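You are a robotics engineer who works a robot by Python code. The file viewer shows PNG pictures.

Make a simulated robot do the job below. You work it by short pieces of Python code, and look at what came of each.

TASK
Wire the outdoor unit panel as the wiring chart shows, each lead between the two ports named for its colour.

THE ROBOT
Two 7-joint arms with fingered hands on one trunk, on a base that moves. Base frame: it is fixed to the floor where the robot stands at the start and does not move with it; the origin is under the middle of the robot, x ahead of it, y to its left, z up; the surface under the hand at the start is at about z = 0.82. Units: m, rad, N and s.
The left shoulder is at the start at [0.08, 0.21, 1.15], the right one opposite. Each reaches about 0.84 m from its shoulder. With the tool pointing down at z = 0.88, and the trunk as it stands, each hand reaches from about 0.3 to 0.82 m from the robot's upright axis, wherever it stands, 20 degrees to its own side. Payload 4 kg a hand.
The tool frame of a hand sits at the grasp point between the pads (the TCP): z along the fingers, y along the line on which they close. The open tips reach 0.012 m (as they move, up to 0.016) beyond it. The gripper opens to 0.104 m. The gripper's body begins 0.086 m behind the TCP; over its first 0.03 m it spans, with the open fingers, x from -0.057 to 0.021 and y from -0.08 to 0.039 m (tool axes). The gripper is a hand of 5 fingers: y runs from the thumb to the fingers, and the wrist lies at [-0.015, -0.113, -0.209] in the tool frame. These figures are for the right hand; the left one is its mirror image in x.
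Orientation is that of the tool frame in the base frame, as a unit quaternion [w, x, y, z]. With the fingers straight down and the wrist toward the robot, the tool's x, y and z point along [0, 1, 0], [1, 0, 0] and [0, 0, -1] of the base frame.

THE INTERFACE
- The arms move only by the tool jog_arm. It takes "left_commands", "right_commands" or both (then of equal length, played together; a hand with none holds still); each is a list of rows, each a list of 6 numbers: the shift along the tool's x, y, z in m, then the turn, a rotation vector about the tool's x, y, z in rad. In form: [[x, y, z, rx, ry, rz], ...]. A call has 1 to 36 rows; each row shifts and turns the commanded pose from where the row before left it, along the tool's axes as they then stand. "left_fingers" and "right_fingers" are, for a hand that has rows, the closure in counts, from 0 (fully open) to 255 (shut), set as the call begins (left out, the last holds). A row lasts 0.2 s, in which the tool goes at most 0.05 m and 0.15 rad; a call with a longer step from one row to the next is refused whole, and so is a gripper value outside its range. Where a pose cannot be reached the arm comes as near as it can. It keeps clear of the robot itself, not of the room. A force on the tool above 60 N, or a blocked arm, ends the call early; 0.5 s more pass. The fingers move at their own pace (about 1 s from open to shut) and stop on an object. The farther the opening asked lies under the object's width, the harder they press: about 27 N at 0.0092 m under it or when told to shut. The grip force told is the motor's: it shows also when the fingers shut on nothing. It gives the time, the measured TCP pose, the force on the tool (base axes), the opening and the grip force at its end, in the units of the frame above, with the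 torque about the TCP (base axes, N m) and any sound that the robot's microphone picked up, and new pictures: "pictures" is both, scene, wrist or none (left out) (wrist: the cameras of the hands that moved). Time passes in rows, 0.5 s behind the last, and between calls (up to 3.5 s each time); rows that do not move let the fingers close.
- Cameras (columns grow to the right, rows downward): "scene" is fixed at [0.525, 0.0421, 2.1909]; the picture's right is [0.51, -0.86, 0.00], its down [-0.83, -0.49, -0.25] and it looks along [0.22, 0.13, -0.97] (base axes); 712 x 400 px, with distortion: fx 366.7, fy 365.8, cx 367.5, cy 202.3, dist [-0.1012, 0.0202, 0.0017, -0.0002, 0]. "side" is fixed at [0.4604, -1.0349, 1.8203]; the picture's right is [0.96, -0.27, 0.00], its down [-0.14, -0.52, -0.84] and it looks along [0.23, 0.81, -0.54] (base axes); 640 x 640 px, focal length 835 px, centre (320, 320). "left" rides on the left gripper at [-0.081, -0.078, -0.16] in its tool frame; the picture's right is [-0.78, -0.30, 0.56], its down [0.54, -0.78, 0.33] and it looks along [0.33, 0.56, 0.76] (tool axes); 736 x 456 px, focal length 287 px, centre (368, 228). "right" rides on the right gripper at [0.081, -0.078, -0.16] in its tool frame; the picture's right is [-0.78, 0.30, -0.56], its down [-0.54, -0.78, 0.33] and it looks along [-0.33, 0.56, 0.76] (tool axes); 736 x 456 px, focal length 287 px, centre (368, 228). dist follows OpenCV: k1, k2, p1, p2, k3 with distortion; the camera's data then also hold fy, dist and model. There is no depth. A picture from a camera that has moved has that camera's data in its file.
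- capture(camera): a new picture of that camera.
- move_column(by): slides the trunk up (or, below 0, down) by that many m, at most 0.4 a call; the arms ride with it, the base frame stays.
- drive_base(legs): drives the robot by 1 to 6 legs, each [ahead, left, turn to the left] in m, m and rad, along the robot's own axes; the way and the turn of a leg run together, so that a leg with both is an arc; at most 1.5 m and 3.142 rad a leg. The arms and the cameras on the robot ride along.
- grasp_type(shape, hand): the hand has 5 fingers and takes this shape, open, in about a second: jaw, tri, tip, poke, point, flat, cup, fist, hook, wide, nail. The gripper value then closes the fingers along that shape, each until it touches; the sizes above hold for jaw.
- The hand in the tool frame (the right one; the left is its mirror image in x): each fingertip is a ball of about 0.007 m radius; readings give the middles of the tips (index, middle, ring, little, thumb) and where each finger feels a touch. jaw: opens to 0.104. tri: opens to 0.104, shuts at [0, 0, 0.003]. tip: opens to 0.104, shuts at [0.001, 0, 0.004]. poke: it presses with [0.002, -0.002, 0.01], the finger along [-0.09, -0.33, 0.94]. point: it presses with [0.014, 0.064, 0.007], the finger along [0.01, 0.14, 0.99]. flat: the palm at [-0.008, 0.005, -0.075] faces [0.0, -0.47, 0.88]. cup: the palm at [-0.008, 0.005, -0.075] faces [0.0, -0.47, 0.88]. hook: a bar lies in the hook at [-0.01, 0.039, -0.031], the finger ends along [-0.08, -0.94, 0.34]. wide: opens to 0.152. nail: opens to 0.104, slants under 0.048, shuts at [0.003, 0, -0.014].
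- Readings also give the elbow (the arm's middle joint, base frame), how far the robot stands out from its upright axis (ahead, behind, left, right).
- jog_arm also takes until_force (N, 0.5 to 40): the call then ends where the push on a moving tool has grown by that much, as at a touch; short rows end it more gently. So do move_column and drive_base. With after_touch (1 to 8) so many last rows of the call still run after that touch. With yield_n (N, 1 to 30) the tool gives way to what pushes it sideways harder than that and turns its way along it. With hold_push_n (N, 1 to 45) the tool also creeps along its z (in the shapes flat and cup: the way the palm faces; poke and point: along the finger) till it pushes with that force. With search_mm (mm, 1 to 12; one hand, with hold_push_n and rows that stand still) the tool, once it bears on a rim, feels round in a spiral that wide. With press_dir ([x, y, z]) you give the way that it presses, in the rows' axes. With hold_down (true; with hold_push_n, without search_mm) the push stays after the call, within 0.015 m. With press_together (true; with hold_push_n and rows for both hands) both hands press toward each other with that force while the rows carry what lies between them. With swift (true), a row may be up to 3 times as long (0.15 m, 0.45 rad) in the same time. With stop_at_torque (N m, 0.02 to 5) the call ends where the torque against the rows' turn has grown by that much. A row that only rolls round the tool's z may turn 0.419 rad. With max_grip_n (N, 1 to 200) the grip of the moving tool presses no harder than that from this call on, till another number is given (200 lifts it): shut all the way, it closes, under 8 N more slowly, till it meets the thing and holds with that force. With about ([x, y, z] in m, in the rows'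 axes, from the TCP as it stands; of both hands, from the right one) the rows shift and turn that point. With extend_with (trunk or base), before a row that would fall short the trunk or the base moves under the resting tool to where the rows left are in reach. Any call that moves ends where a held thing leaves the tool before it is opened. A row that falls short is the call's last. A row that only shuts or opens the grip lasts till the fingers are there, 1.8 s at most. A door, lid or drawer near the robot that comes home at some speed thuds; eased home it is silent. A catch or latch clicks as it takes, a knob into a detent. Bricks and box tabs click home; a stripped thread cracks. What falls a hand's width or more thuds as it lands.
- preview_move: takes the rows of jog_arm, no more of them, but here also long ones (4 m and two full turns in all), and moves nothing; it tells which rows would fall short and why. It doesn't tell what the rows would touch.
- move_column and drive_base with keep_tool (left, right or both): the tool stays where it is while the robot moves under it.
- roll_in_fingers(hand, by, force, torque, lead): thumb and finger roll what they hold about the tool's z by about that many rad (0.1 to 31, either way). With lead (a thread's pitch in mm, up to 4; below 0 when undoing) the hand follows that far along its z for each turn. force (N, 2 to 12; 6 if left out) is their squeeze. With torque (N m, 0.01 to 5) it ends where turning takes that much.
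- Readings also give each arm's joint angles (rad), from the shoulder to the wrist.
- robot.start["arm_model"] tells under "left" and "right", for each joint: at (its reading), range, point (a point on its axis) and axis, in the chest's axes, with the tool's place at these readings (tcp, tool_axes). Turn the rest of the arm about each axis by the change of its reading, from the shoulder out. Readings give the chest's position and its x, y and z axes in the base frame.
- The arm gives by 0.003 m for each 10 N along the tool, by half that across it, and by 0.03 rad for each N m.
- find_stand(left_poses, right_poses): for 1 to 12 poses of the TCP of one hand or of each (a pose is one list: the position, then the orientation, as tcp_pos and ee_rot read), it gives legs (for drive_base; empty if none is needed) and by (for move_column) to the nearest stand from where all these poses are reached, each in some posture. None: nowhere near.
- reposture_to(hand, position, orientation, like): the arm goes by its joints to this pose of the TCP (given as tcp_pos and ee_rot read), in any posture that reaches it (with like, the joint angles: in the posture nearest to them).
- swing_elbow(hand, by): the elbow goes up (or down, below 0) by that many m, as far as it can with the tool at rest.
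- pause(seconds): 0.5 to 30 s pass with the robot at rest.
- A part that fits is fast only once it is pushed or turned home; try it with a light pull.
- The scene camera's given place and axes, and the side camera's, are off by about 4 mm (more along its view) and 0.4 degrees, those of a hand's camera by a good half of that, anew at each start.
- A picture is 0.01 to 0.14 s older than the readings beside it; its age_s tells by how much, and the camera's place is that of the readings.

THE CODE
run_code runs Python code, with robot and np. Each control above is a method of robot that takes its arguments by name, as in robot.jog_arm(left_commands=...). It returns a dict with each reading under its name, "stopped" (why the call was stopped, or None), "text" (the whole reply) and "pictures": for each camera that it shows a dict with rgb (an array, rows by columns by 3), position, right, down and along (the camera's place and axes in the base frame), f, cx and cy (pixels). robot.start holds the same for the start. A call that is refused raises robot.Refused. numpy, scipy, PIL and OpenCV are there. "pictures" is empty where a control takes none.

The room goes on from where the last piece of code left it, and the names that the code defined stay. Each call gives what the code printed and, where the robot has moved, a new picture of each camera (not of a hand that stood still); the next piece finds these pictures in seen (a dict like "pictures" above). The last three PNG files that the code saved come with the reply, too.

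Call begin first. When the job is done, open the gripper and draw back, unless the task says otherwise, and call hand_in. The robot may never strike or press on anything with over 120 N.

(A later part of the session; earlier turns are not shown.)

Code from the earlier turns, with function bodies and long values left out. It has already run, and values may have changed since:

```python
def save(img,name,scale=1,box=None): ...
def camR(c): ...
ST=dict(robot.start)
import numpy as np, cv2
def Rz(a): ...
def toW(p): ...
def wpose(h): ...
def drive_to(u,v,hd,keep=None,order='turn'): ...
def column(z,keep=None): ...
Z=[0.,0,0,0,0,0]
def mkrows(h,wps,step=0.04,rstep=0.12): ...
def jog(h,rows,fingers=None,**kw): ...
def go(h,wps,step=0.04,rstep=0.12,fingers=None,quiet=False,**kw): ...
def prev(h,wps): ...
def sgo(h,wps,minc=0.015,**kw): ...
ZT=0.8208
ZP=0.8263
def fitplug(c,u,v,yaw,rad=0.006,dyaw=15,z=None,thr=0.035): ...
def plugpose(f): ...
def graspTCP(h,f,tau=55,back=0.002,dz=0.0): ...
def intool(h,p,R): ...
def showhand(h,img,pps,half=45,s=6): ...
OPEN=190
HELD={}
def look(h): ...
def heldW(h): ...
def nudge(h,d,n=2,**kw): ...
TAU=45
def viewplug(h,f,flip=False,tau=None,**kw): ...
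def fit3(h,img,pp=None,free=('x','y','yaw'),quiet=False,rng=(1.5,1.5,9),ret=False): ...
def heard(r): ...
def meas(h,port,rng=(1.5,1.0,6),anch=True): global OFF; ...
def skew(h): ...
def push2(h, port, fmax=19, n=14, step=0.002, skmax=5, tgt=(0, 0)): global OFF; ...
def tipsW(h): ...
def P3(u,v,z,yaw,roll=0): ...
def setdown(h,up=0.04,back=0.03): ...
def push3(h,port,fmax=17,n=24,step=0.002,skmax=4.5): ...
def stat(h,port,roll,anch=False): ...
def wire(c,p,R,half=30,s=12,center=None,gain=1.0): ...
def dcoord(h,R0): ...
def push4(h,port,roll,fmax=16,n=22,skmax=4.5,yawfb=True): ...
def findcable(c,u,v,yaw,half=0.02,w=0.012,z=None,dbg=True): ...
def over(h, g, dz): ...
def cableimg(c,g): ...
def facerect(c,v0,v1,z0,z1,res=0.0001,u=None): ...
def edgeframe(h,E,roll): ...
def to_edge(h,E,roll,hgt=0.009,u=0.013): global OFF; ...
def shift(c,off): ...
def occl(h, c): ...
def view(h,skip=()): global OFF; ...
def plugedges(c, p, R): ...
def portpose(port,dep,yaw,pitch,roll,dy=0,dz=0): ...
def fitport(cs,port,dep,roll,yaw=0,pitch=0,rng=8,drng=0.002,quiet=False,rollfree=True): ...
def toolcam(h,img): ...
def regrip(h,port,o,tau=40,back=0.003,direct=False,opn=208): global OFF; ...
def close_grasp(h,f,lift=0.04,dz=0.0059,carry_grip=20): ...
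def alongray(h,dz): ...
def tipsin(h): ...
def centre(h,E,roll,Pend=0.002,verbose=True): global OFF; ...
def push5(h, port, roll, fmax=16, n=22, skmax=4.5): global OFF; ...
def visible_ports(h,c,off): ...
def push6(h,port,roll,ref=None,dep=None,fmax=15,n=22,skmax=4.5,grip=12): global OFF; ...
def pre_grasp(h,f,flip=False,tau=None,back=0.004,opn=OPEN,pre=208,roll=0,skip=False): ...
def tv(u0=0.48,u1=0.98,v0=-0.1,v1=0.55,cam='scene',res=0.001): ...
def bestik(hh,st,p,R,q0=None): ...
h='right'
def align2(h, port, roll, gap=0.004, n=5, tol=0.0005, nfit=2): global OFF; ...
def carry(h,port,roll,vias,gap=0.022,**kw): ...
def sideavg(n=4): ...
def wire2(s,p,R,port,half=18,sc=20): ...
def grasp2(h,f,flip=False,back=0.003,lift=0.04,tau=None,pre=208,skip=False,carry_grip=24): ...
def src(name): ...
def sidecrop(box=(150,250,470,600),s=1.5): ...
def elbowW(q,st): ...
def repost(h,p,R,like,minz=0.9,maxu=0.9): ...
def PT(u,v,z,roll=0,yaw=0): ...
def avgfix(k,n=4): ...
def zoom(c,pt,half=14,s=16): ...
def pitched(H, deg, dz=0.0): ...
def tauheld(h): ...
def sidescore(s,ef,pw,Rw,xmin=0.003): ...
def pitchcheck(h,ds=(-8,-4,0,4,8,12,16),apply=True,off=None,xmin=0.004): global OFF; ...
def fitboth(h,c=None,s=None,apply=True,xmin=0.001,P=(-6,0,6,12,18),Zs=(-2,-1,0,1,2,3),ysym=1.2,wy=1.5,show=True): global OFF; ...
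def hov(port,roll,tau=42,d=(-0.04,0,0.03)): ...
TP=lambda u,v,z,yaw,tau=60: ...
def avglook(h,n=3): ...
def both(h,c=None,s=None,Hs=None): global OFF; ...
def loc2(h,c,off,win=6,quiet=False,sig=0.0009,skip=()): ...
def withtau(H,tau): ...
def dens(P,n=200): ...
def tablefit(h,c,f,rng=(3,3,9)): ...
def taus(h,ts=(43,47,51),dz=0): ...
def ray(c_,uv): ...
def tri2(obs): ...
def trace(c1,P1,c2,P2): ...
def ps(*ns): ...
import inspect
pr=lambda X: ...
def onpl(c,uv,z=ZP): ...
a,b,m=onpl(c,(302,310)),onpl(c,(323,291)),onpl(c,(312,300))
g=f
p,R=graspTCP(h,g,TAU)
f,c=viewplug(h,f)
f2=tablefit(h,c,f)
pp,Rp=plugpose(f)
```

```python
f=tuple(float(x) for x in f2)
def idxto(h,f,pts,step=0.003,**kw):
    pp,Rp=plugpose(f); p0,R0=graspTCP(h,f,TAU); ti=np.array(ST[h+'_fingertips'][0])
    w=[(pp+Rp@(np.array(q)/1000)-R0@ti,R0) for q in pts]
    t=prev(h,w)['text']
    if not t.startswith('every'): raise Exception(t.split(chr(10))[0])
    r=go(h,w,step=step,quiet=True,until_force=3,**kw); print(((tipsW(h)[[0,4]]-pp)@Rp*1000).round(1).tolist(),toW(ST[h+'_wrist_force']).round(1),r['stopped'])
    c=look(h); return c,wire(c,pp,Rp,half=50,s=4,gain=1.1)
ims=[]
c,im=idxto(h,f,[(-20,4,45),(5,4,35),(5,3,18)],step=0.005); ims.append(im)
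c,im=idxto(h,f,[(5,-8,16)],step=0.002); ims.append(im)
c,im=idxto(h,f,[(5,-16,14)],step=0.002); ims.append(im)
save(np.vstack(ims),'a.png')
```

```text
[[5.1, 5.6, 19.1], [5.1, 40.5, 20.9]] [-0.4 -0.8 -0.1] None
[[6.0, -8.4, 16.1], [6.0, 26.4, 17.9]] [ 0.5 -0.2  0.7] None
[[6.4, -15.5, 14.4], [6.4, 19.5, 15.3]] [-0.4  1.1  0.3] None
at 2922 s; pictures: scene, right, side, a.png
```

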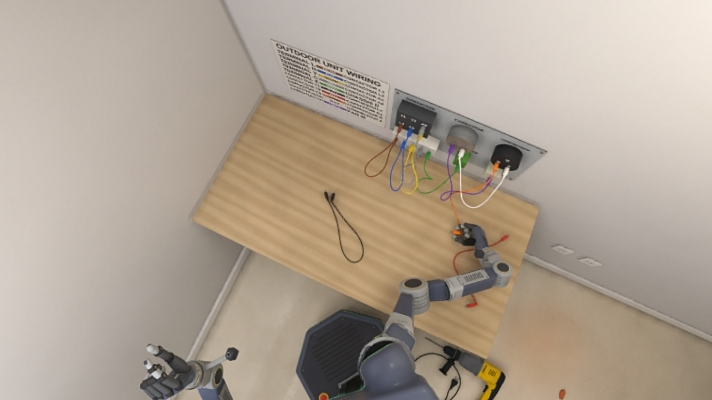

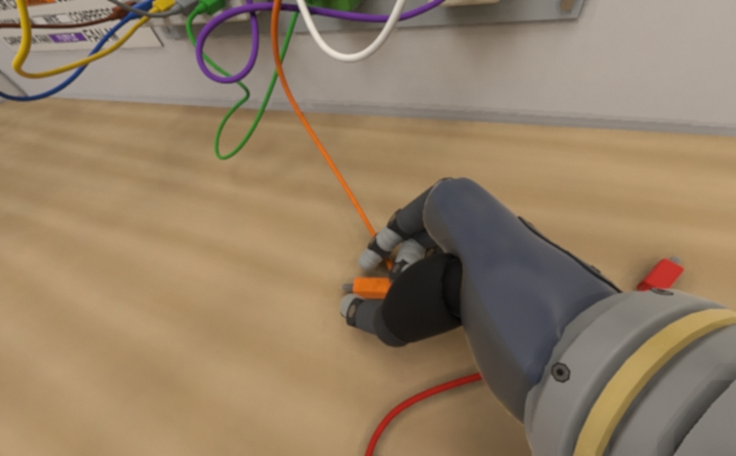

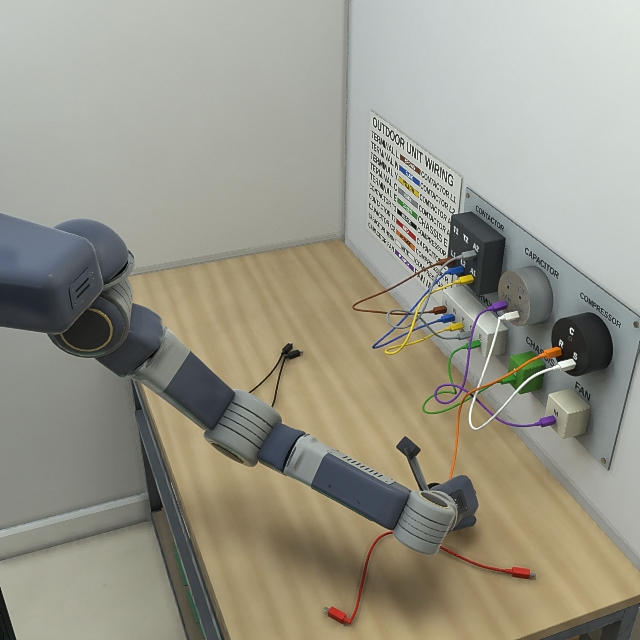

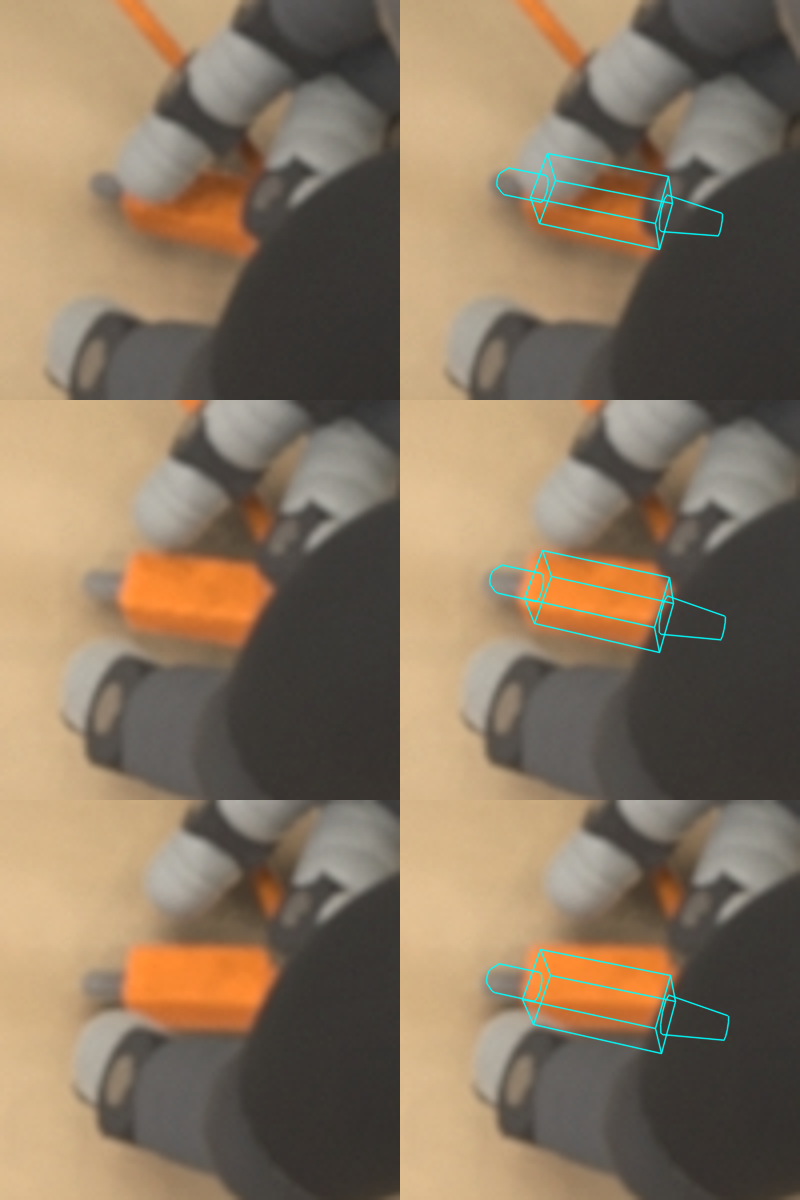

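```python
f=tuple(float(x) for x in tablefit(h,c,(f[0]+0.003,f[1],f[2]+11))); print(f)
ims=[wire(c,*plugpose(f),half=50,s=4,gain=1.1)]
c,im=idxto(h,f,[(-3,-16,11)],step=0.002,rstep=0.03)
f=tuple(float(x) for x in tablefit(h,c,f)); print(f,ST[h+'_joint angles'])
ims.append(wire(c,*plugpose(f),half=50,s=4,gain=1.1)); save(np.vstack(ims),'a.png')
```

```text
fit3 {'x': 0.0, 'y': -0.0, 'yaw': 0.2} score 1.03 n=41
(0.8839589909054973, -0.21403729821443604, 105.98160844624701)
[[-4.9, -15.6, 12.0], [-5.2, 19.4, 13.1]] [-0.1 -0.5  0.3] None
fit3 {'x': -0.4, 'y': -0.0, 'yaw': 0.5} score 0.98 n=56
(0.8870409173654401, -0.21866451800239659, 108.85305547740174) [1.401, 0.904, 0.773, 0.468, 0.319, -1.585, -0.923]
at 2924 s; pictures: scene, right, side, a.png
```

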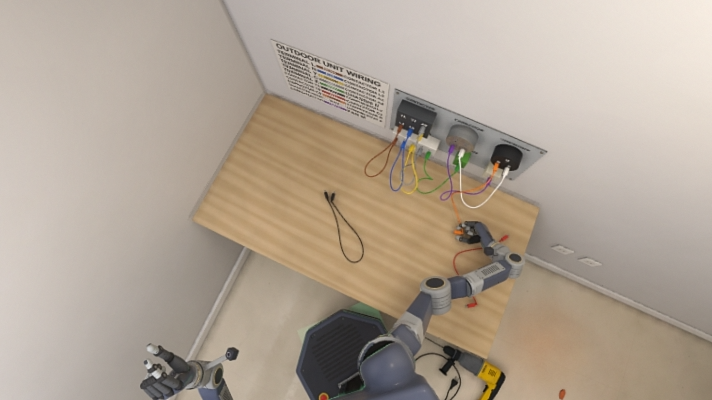

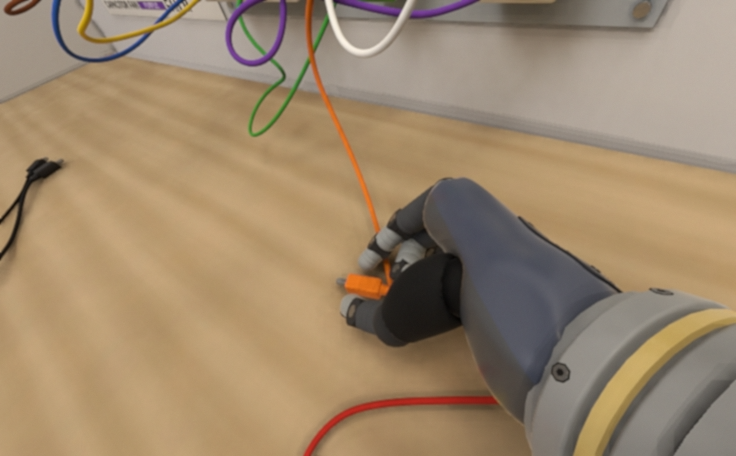

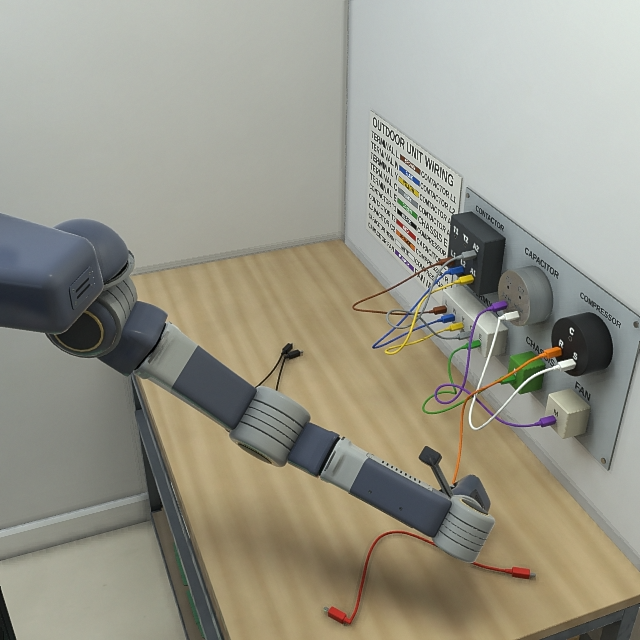

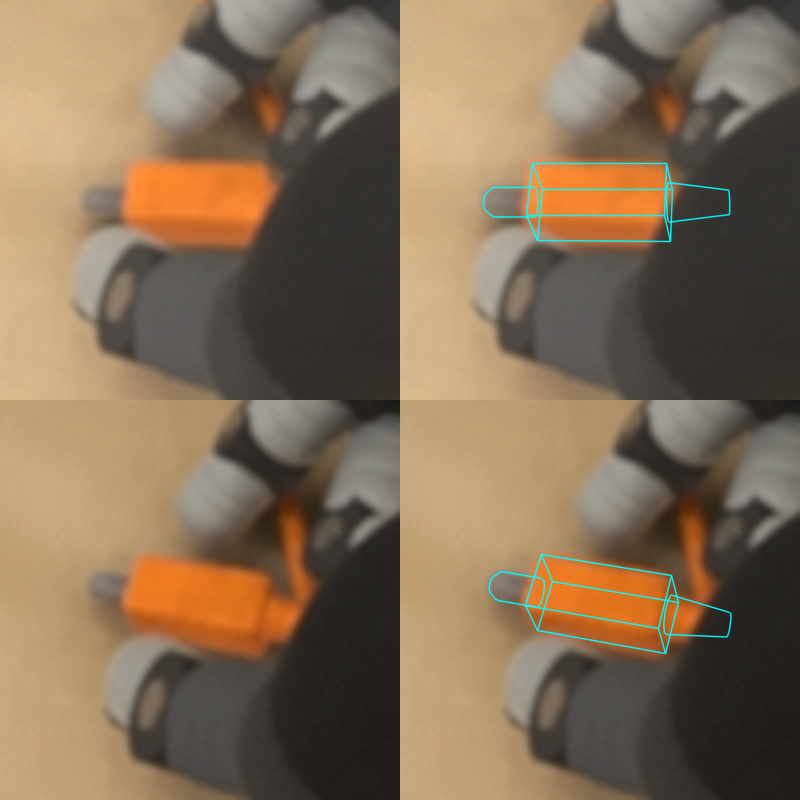

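```python
column(1.225,keep=h); print(ST[h+'_joint angles'],toW(ST[h+'_elbow']))
c,im=idxto(h,f,[(-4,-17,8)],step=0.002,rstep=0.03)
f=tuple(float(x) for x in tablefit(h,c,f)); print(f,ST[h+'_joint angles'])
pp,Rp=plugpose(f); print(((tipsW(h)[[0,4]]-pp)@Rp*1000).round(1))
save(wire(c,*plugpose(f),half=50,s=5,gain=1.1),'a.png')
```

```text
[1.358, 0.901, 0.794, 0.578, 0.314, -1.658, -0.874] [ 0.6207 -0.1856  1.0313]
[[-3.3, -16.4, 7.1], [-3.6, 18.6, 7.9]] [-0.1  0.3 -0.5] None
fit3 {'x': -0.2, 'y': 0.0, 'yaw': 0.4} score 1.03 n=62
(0.8884860821765868, -0.22126062105066863, 111.4859708662045) [1.417, 0.96, 0.766, 0.426, 0.291, -1.62, -0.927]
[[ -0.7 -16.    7.2]
 [  0.7  18.9   8.1]]
at 2928 s; pictures: scene, right, left, side, a.png
```

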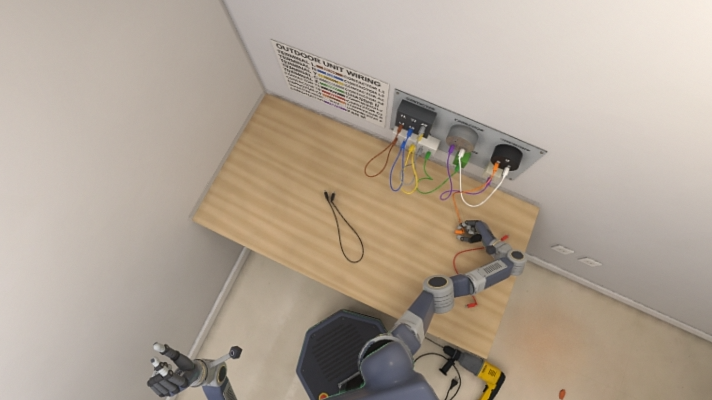

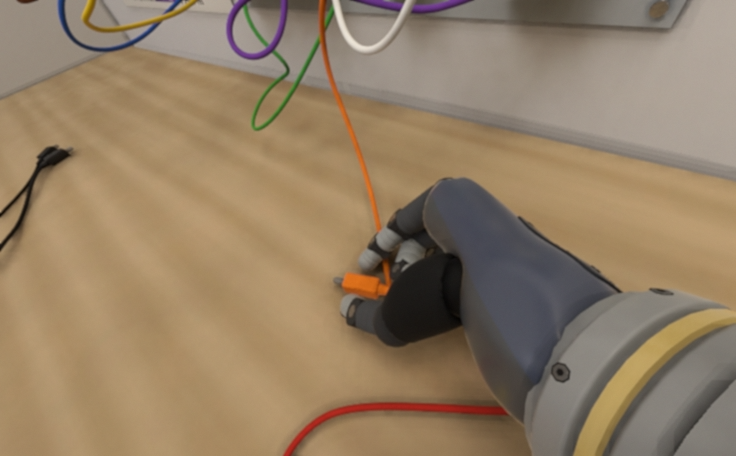

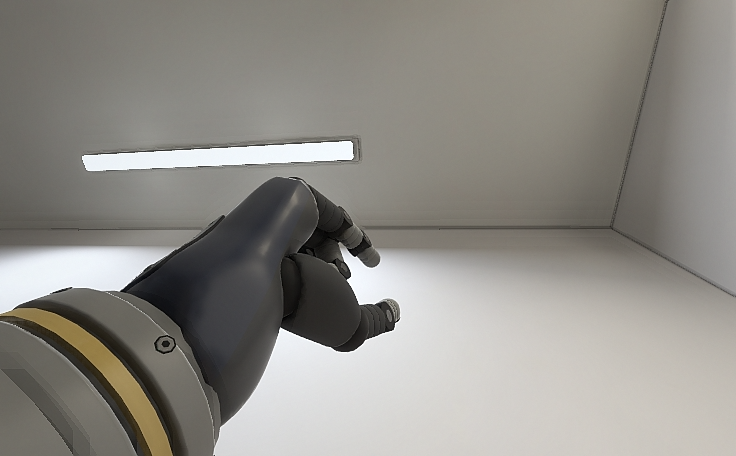

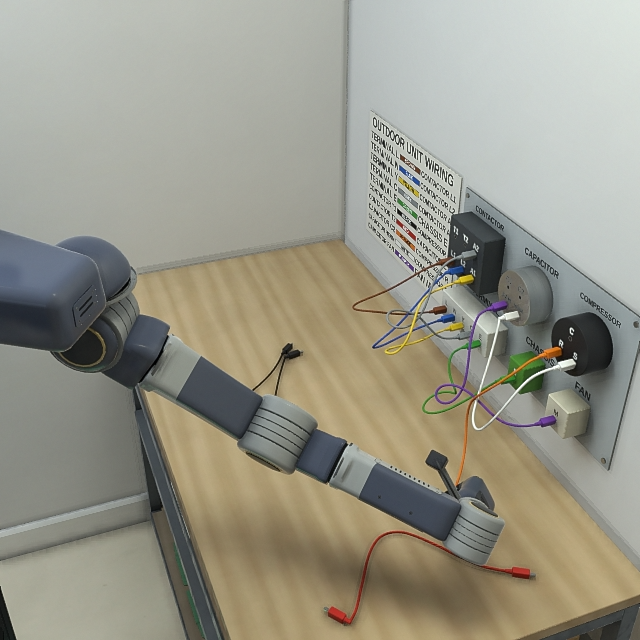

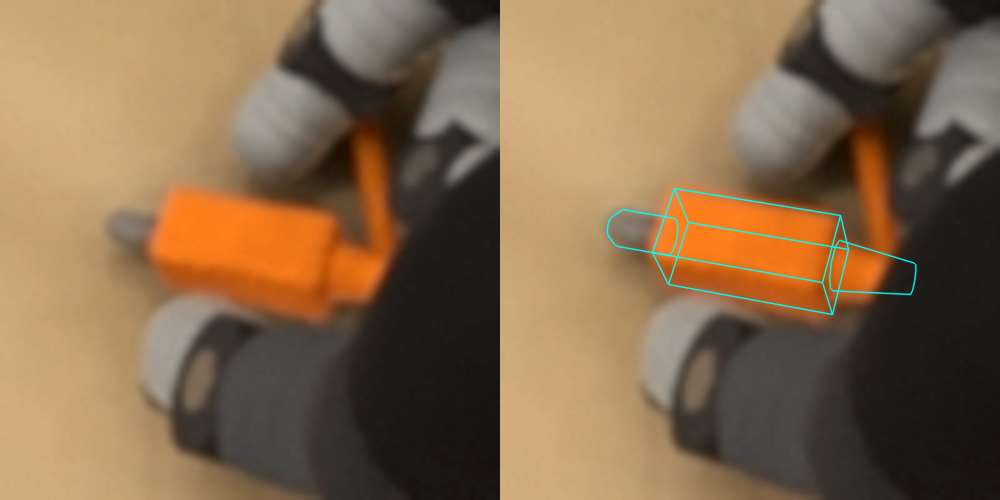

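```python
pre_grasp(h,(f[0],f[1],f[2]-1),back=0.005,skip=True,pre=205)
F=toW(ST[h+'_mean force'])
if F[2]>1.3: nudge(h,[0,0,(F[2]-1.0)*0.0005],2)
c=look(h); f=tuple(float(x) for x in tablefit(h,c,f)); pp,Rp=plugpose(f); print(f,((tipsW(h)[[0,4]]-pp)@Rp*1000).round(1).tolist())
im0=wire(c,*plugpose(f),half=40,s=6,gain=1.1)
im=close_grasp(h,f,lift=0.02,carry_grip=20); save(np.vstack([im0,im]),'a.png'); print(ST[h+'_touch'],np.array(ST[h+'_fingertips'])[[0,4]]*1000)
```

```text
touch 1.4/2.7N {4: [-3.0, 2.0, -10.0]} tips z [9.  9.3]
fit3 {'x': -0.0, 'y': -0.0, 'yaw': 0.2} score 1.05 n=76
(0.8898379238013058, -0.22258942462132358, 112.7993482682244) [[-2.5, -17.6, 3.5], [-3.4, 18.1, 2.7]]
inhand fit {'x': -7.2, 'y': -3.1, 'yaw': 14.1}
fit3 {'x': -0.7, 'y': 0.6, 'yaw': -1.5} score 0.76 n=44
fit3 {'x': -1.4, 'y': -1.0, 'yaw': -9.2} score 0.76 n=44
e 0.2 F [-0.5 -0.5  2.5] g 9 tips in plug frame mm [[7.5, -6.3, 2.7], [7.4, 14.5, 1.8]]
[[0.0001, 0.0052, 0.0048], None, None, None, [-0.0003, -0.0072, 0.0037]] [[  0.5   9.4   5.2]
 [ -1.7 -11.3   3.9]]
at 2937 s; pictures: scene, right, side, a.png
```

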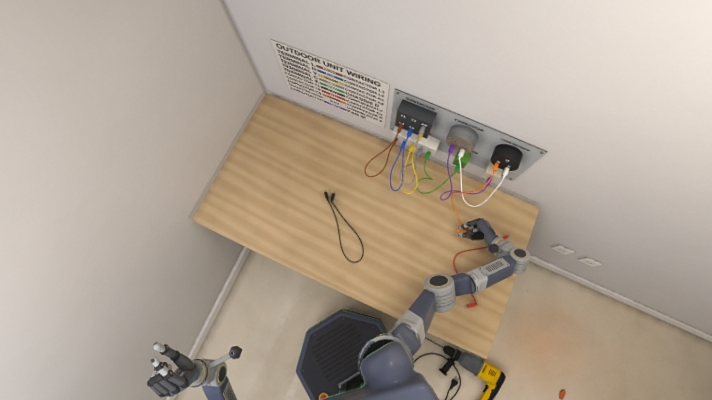

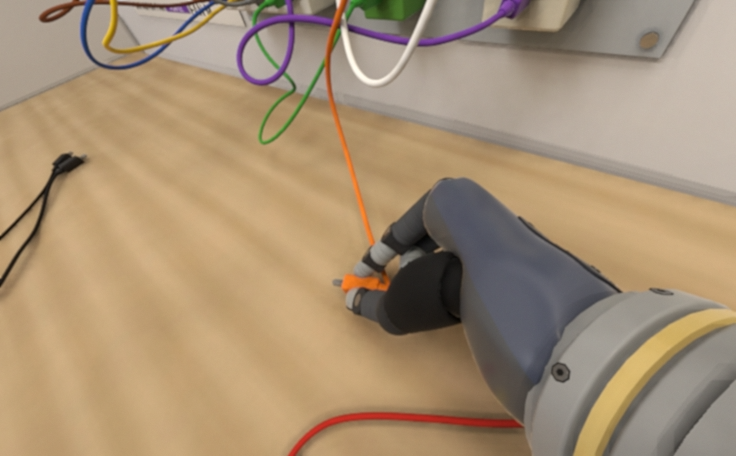

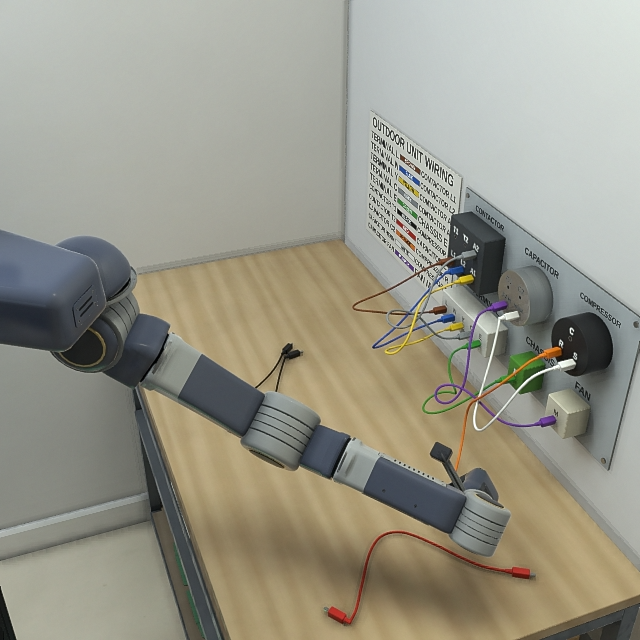

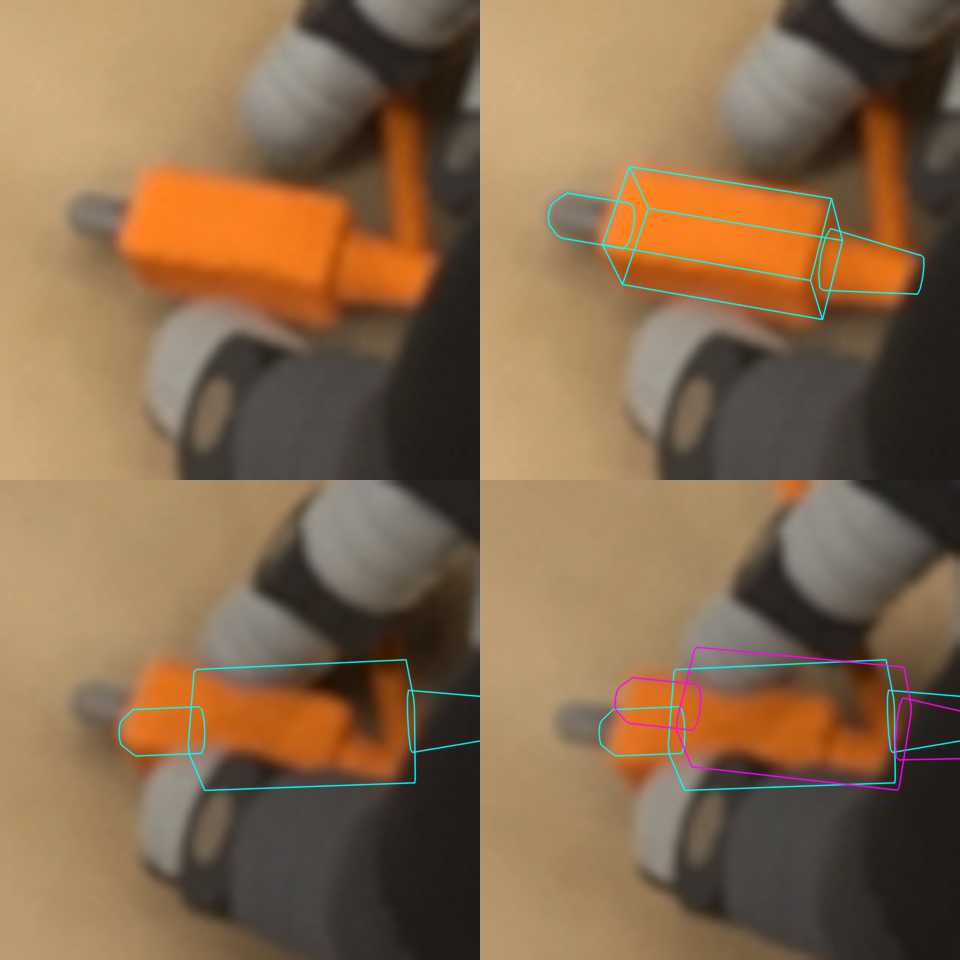

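```python
c=avglook(h,3); pp,Rp=plugpose(f); H=intool(h,pp+[0,0,0.02],Rp); 
ry_=H[0]-toolcam(h,None)['position']; e=-np.dot(H[0],H[1][:,2])-0.0059; print(e); 
H1=fit3(h,c['rgb'],H); H1=fit3(h,c['rgb'],H1); HELD[h]=H1; print(tipsin(h),H1[0]*1000)
p,R=c['pose']; save(np.vstack([wire(c,p+R@H[0],R@H[1],half=36,s=7),wire(c,p+R@H1[0],R@H1[1],half=36,s=7)]),'a.png')
```

```text
-0.0013000000000000641
fit3 {'x': -1.5, 'y': 0.7, 'yaw': 1.0} score 0.94 n=47
fit3 {'x': -0.0, 'y': 0.3, 'yaw': -1.0} score 0.92 n=41
[[2.2, -11.9, 1.3], [0.8, 8.9, 0.6]] [-2.407  -2.3704  4.0742]
at 2939 s; pictures: scene, side, a.png
```

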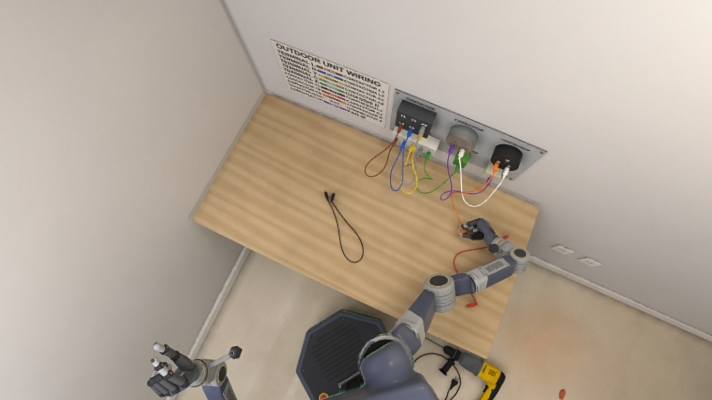

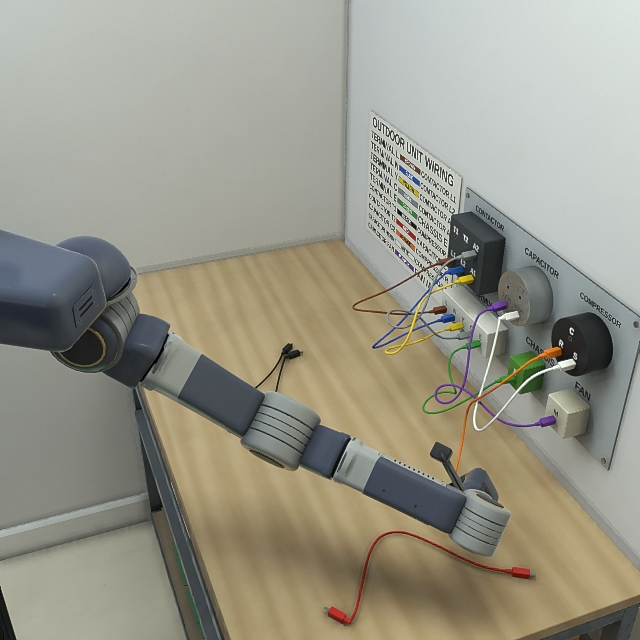

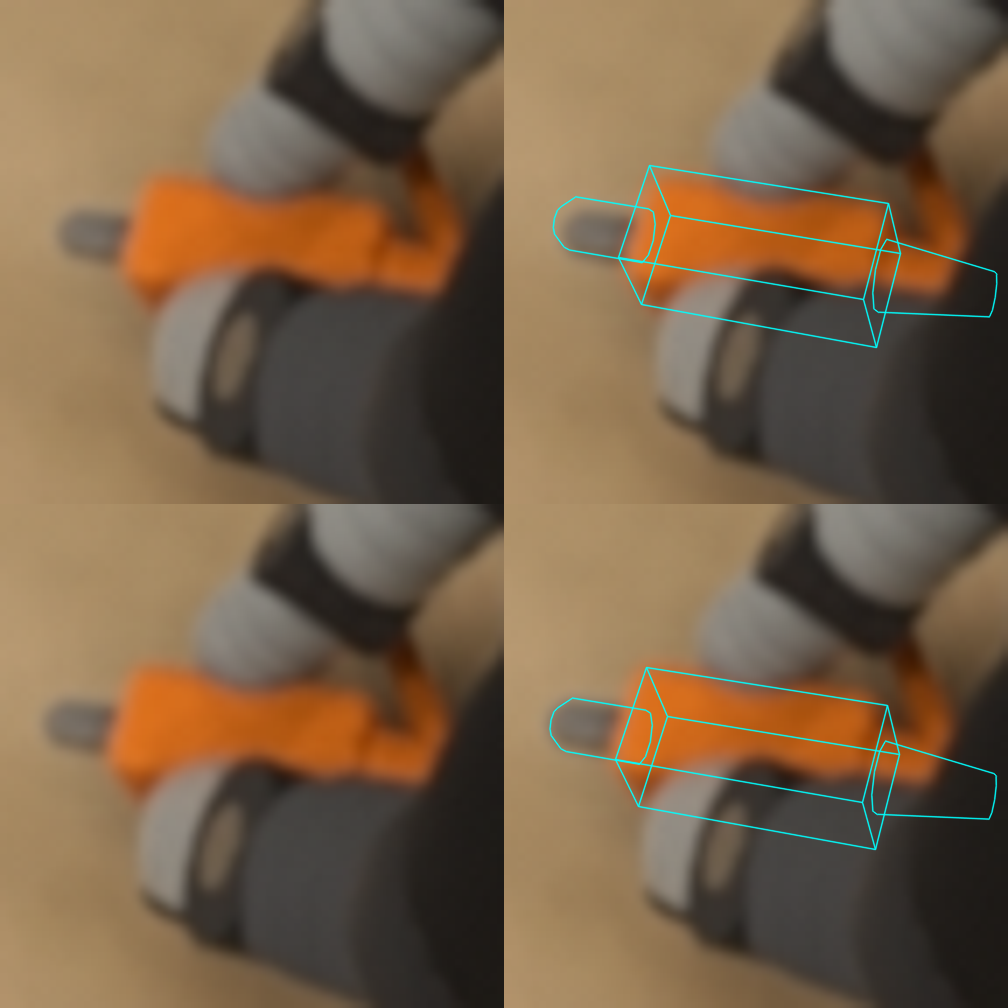

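```python
H=HELD[h]; ry_=H[0]-toolcam(h,None)['position']; ry_/=-np.dot(ry_,H[1][:,2]); HELD[h]=(H[0]+ry_*0.0045,H[1]); print(tipsin(h))
pw,Rw=heldW(h); print(pw)
sgo(h,[PT(0.875,-0.20,0.838,0,105),PT(0.85,-0.165,0.838,0,85),PT(0.84,-0.14,0.838,0,75)],step=0.005,rstep=0.04,quiet=True,minc=0.002)
c=look(h); HELD[h]=fit3(h,c['rgb']); print(tipsin(h),ST[h+'_touch'],ST[h+'_joint angles']); save(wire(c,*heldW(h),half=36,s=7),'a.png')
```

```text
[[0.9, -9.8, 5.8], [-0.5, 11.0, 5.1]]
[ 0.8909 -0.2224  0.8418]
LOW ELBOW [ 0.4585 -0.0636  0.9334]
fit3 {'x': 0.7, 'y': 0.1, 'yaw': -0.3} score 0.88 n=38
[[0.3, -10.0, 5.8], [-1.2, 10.8, 5.1]] [[-0.0003, 0.0053, 0.0045], None, None, None, [-0.0005, -0.0078, 0.0039]] [0.503, 0.257, 1.159, 1.578, 0.665, -1.293, -0.208]
at 2944 s; pictures: scene, right, side, a.png
```

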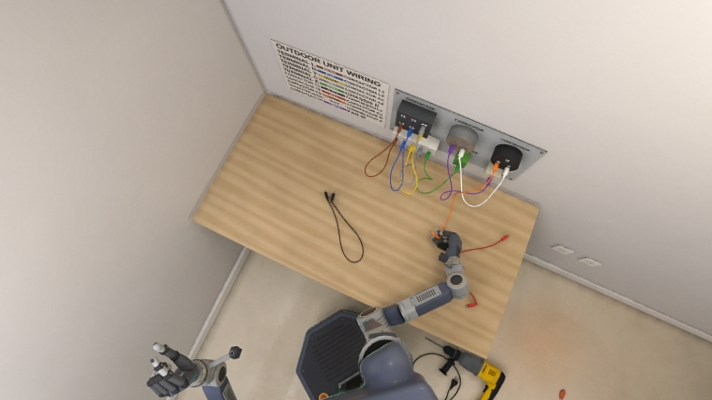

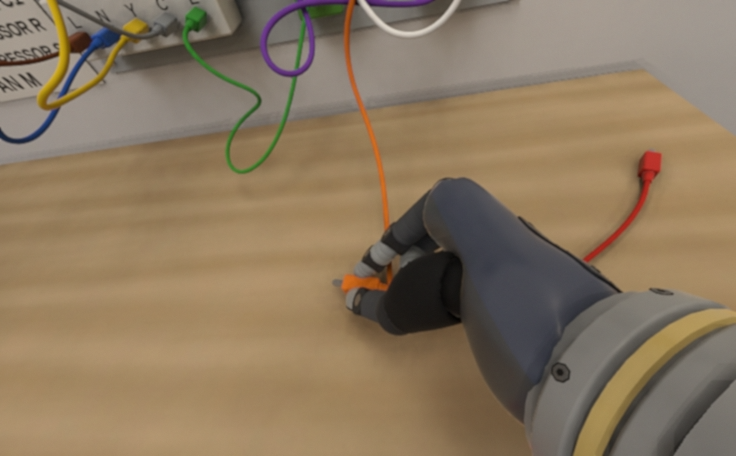

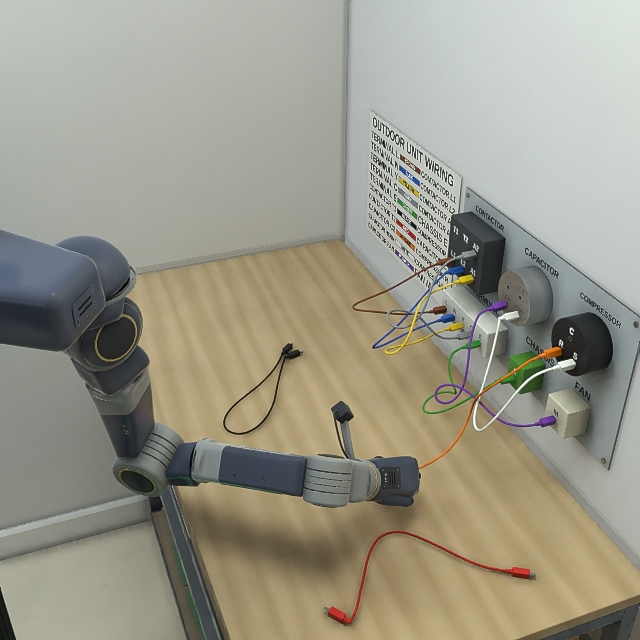

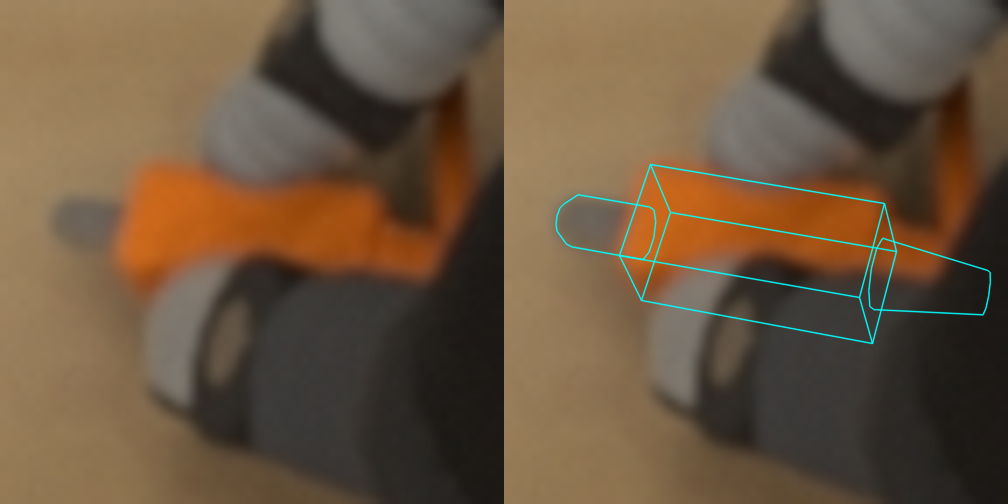

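```python
column(1.275,keep=h); print(toW(ST[h+'_elbow']))
p,R=wpose(h); r=jog(h,mkrows(h,[(p-[0,0,0.016],None)],0.001),until_force=2.0); print(r['stopped'],heldW(h)[0],(tipsW(h)[[0,4],2]-ZT)*1000)
pw,Rw=heldW(h); f=(pw[0],pw[1],np.degrees(np.arctan2(Rw[1,0],Rw[0,0])))
jog(h,[Z]*3,fingers=205); HELD.pop(h,None); nudge(h,[0,0,0.004],2)
c=look(h); f=tuple(float(x) for x in tablefit(h,c,f)); pp,Rp=plugpose(f); print(f,((tipsW(h)[[0,4]]-pp)@Rp*1000).round(1).tolist())
save(wire(c,*plugpose(f),half=40,s=6,gain=1.1),'a.png')
```

```text
[ 0.4532 -0.0649  0.9818]
stopped in row 17 (right hand): the force on the tool changed by as much as was asked; the commanded pose now lies on the row's line, as far along as the tool got [ 0.8376 -0.1408  0.8252] [10.2037  9.4433]
fit3 {'x': -0.2, 'y': -0.4, 'yaw': 1.9} score 0.97 n=63
(0.8402989999309565, -0.1469277073816393, 89.20534233420662) [[-0.6, -14.7, 8.3], [9.0, 19.3, 8.4]]
at 2952 s; pictures: scene, right, left, side, a.png
```

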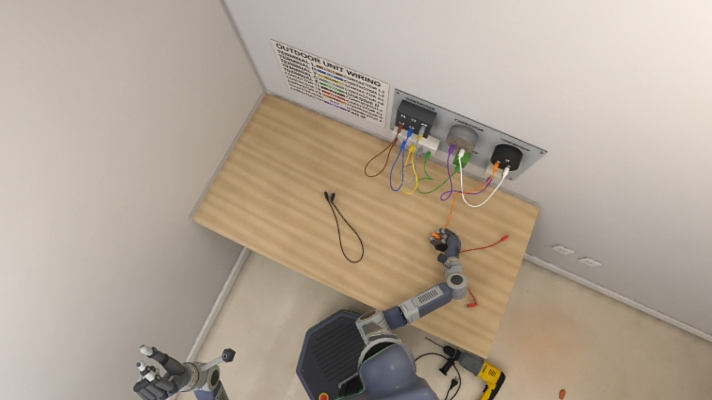

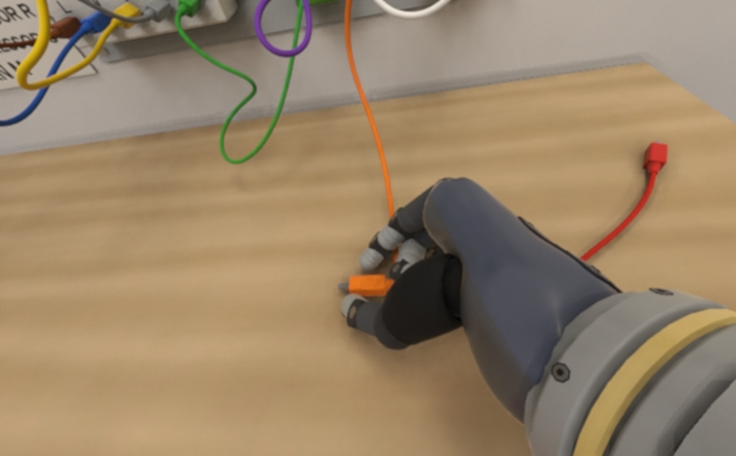

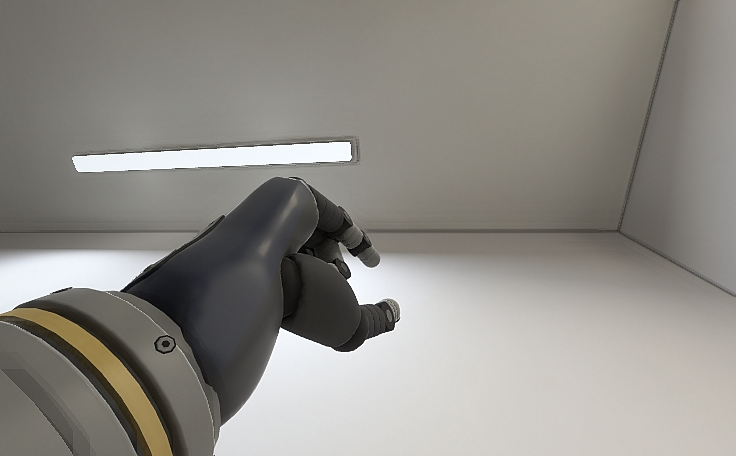

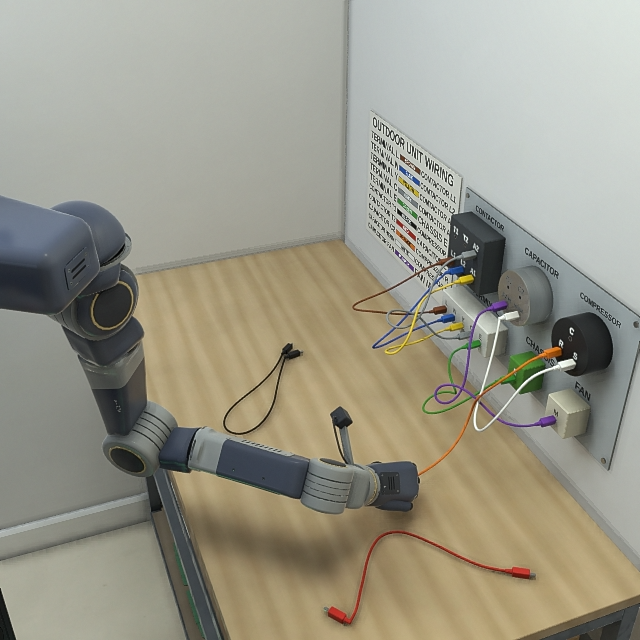

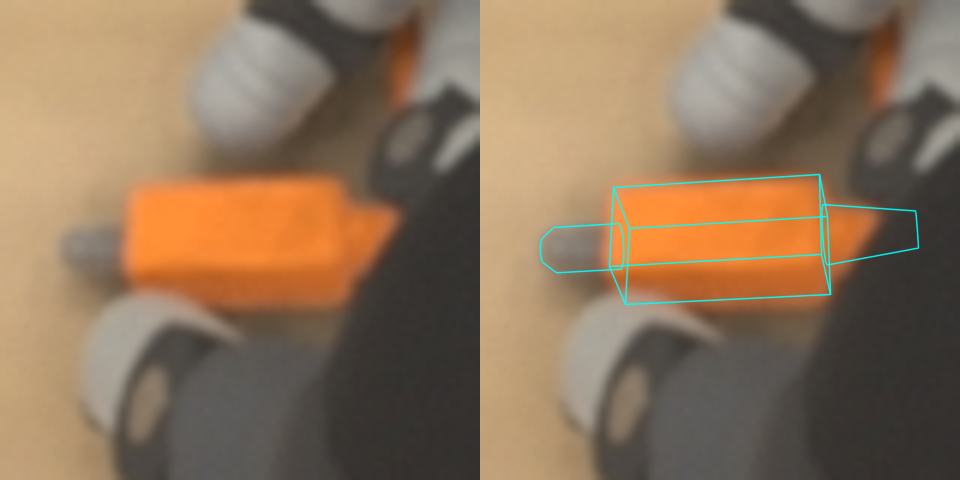

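```python
c,im=idxto(h,f,[(-3,-16,10),(-7,-17,8)],step=0.002,rstep=0.03)
f=tuple(float(x) for x in tablefit(h,c,f)); pp,Rp=plugpose(f); print(f,((tipsW(h)[[0,4]]-pp)@Rp*1000).round(1).tolist())
save(wire(c,*plugpose(f),half=40,s=6,gain=1.1),'a.png')
```

```text
[[-7.1, -18.9, 8.6], [-7.7, 16.4, 9.2]] [ 0.4  0.7 -0.6] None
fit3 {'x': -0.1, 'y': 0.0, 'yaw': -0.1} score 1.00 n=65
(0.8406217768063033, -0.14749671726693972, 86.35452443105173) [[-5.5, -18.9, 8.7], [-7.9, 16.3, 9.3]]
at 2955 s; pictures: scene, right, side, a.png
```

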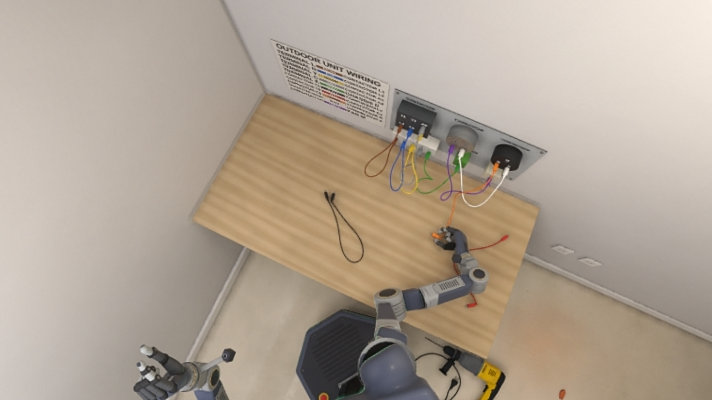

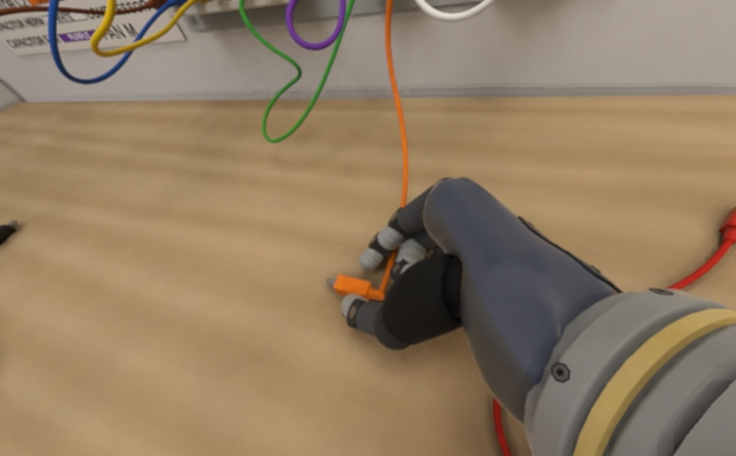

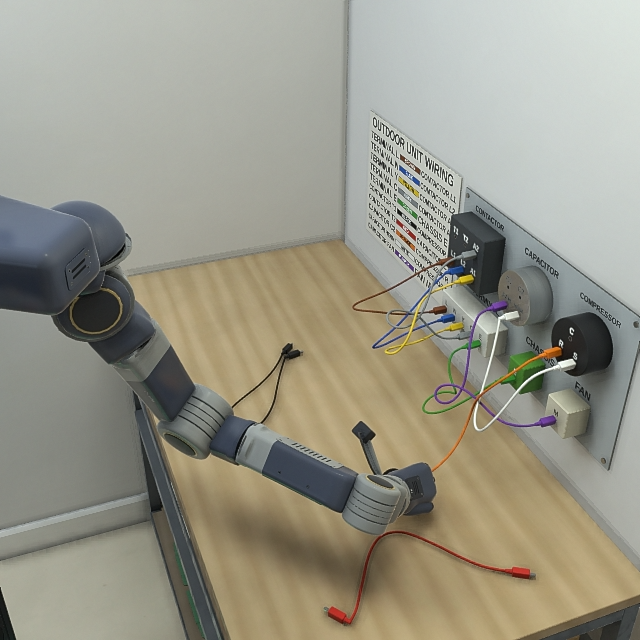

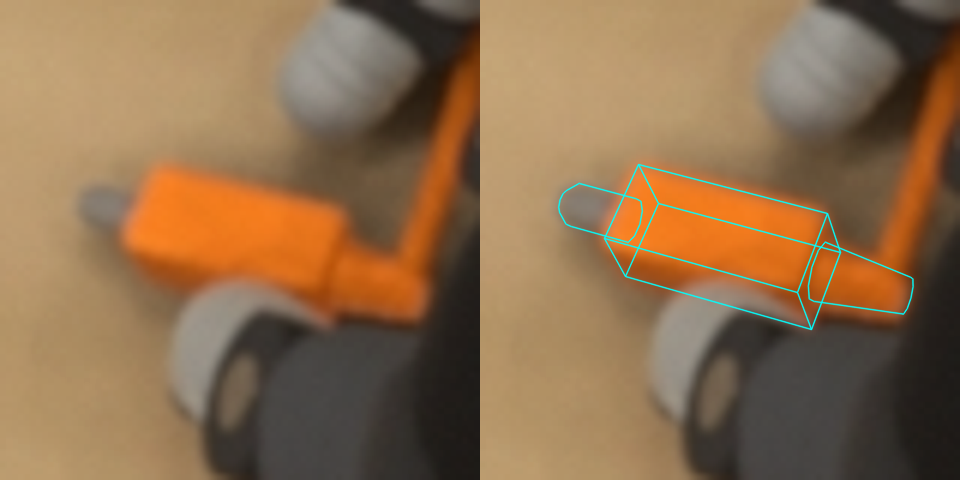

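```python
def close2(h,f,lift=0.025,dz=0.0059,carry_grip=20):
    r=jog(h,[Z]*6,fingers=255,max_grip_n=9); F=toW(r[h+'_mean force'])
    c2=look(h); pg,Rg=wpose(h)
    p0,R0=intool(h,*plugpose(f)); tc=toolcam(h,None); ry=p0-tc['position']; e=-np.dot(p0,R0[:,2])-dz
    p0=p0+ry*e/np.dot(ry,R0[:,2])
    pp=fit3(h,c2['rgb'],fit3(h,c2['rgb'],(p0,R0)))
    r=go(h,[(pg+[0,0,0.006],None)],step=0.003,quiet=True)
    r=go(h,[(pg+[0,0,lift],None)],step=0.006,quiet=True,fingers=255,max_grip_n=carry_grip)
    c3=look(h); pp2=fit3(h,c3['rgb'],pp); HELD[h]=pp2
    print('e %.1f'%(e*1000),'F',F.round(1),'g %.0f'%ST[h+'_gripper_force'],'tips in plug frame mm',tipsin(h))
    return np.hstack([showhand(h,c2['rgb'],[pp],40,6),showhand(h,c3['rgb'],[pp,pp2],40,6)])
pre_grasp(h,f,back=0.004,skip=True,pre=205)
F=toW(ST[h+'_mean force'])
if F[2]>1.3: nudge(h,[0,0,(F[2]-1.0)*0.0005],2)
c=look(h); f=tuple(float(x) for x in tablefit(h,c,f)); pp,Rp=plugpose(f); print(f,((tipsW(h)[[0,4]]-pp)@Rp*1000).round(1).tolist())
im0=wire(c,*plugpose(f),half=40,s=6,gain=1.1)
im=close2(h,f); save(np.vstack([im0,im]),'a.png'); print(ST[h+'_touch'],np.array(ST[h+'_fingertips'])[[0,4]]*1000)
```

```text
touch 1.3/0.3N 1.1/1.5N {4: [-1.0, 2.0, -10.0]} tips z [7.9 9.1]
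fit3 {'x': -0.2, 'y': 0.0, 'yaw': 0.1} score 1.01 n=65
(0.8387351490655816, -0.14958780230276325, 81.98549824211449) [[-0.7, -19.2, 3.1], [-4.4, 15.7, 4.4]]
fit3 {'x': 0.0, 'y': -2.3, 'yaw': -5.8} score 0.89 n=47
fit3 {'x': 0.0, 'y': -0.5, 'yaw': 1.8} score 0.90 n=45
fit3 {'x': -1.6, 'y': -0.0, 'yaw': 9.0} score 0.96 n=47
e 0.2 F [-0.7 -0.4  3.1] g 9 tips in plug frame mm [[-0.5, -9.5, 3.2], [-2.2, 10.3, 2.5]]
[[-0.0003, 0.0075, 0.0049], None, None, None, [-0.0011, -0.0054, 0.0038]] [[ 0.6 10.5  4.4]
 [-1.  -9.4  3.8]]
at 2966 s; pictures: scene, right, side, a.png
```

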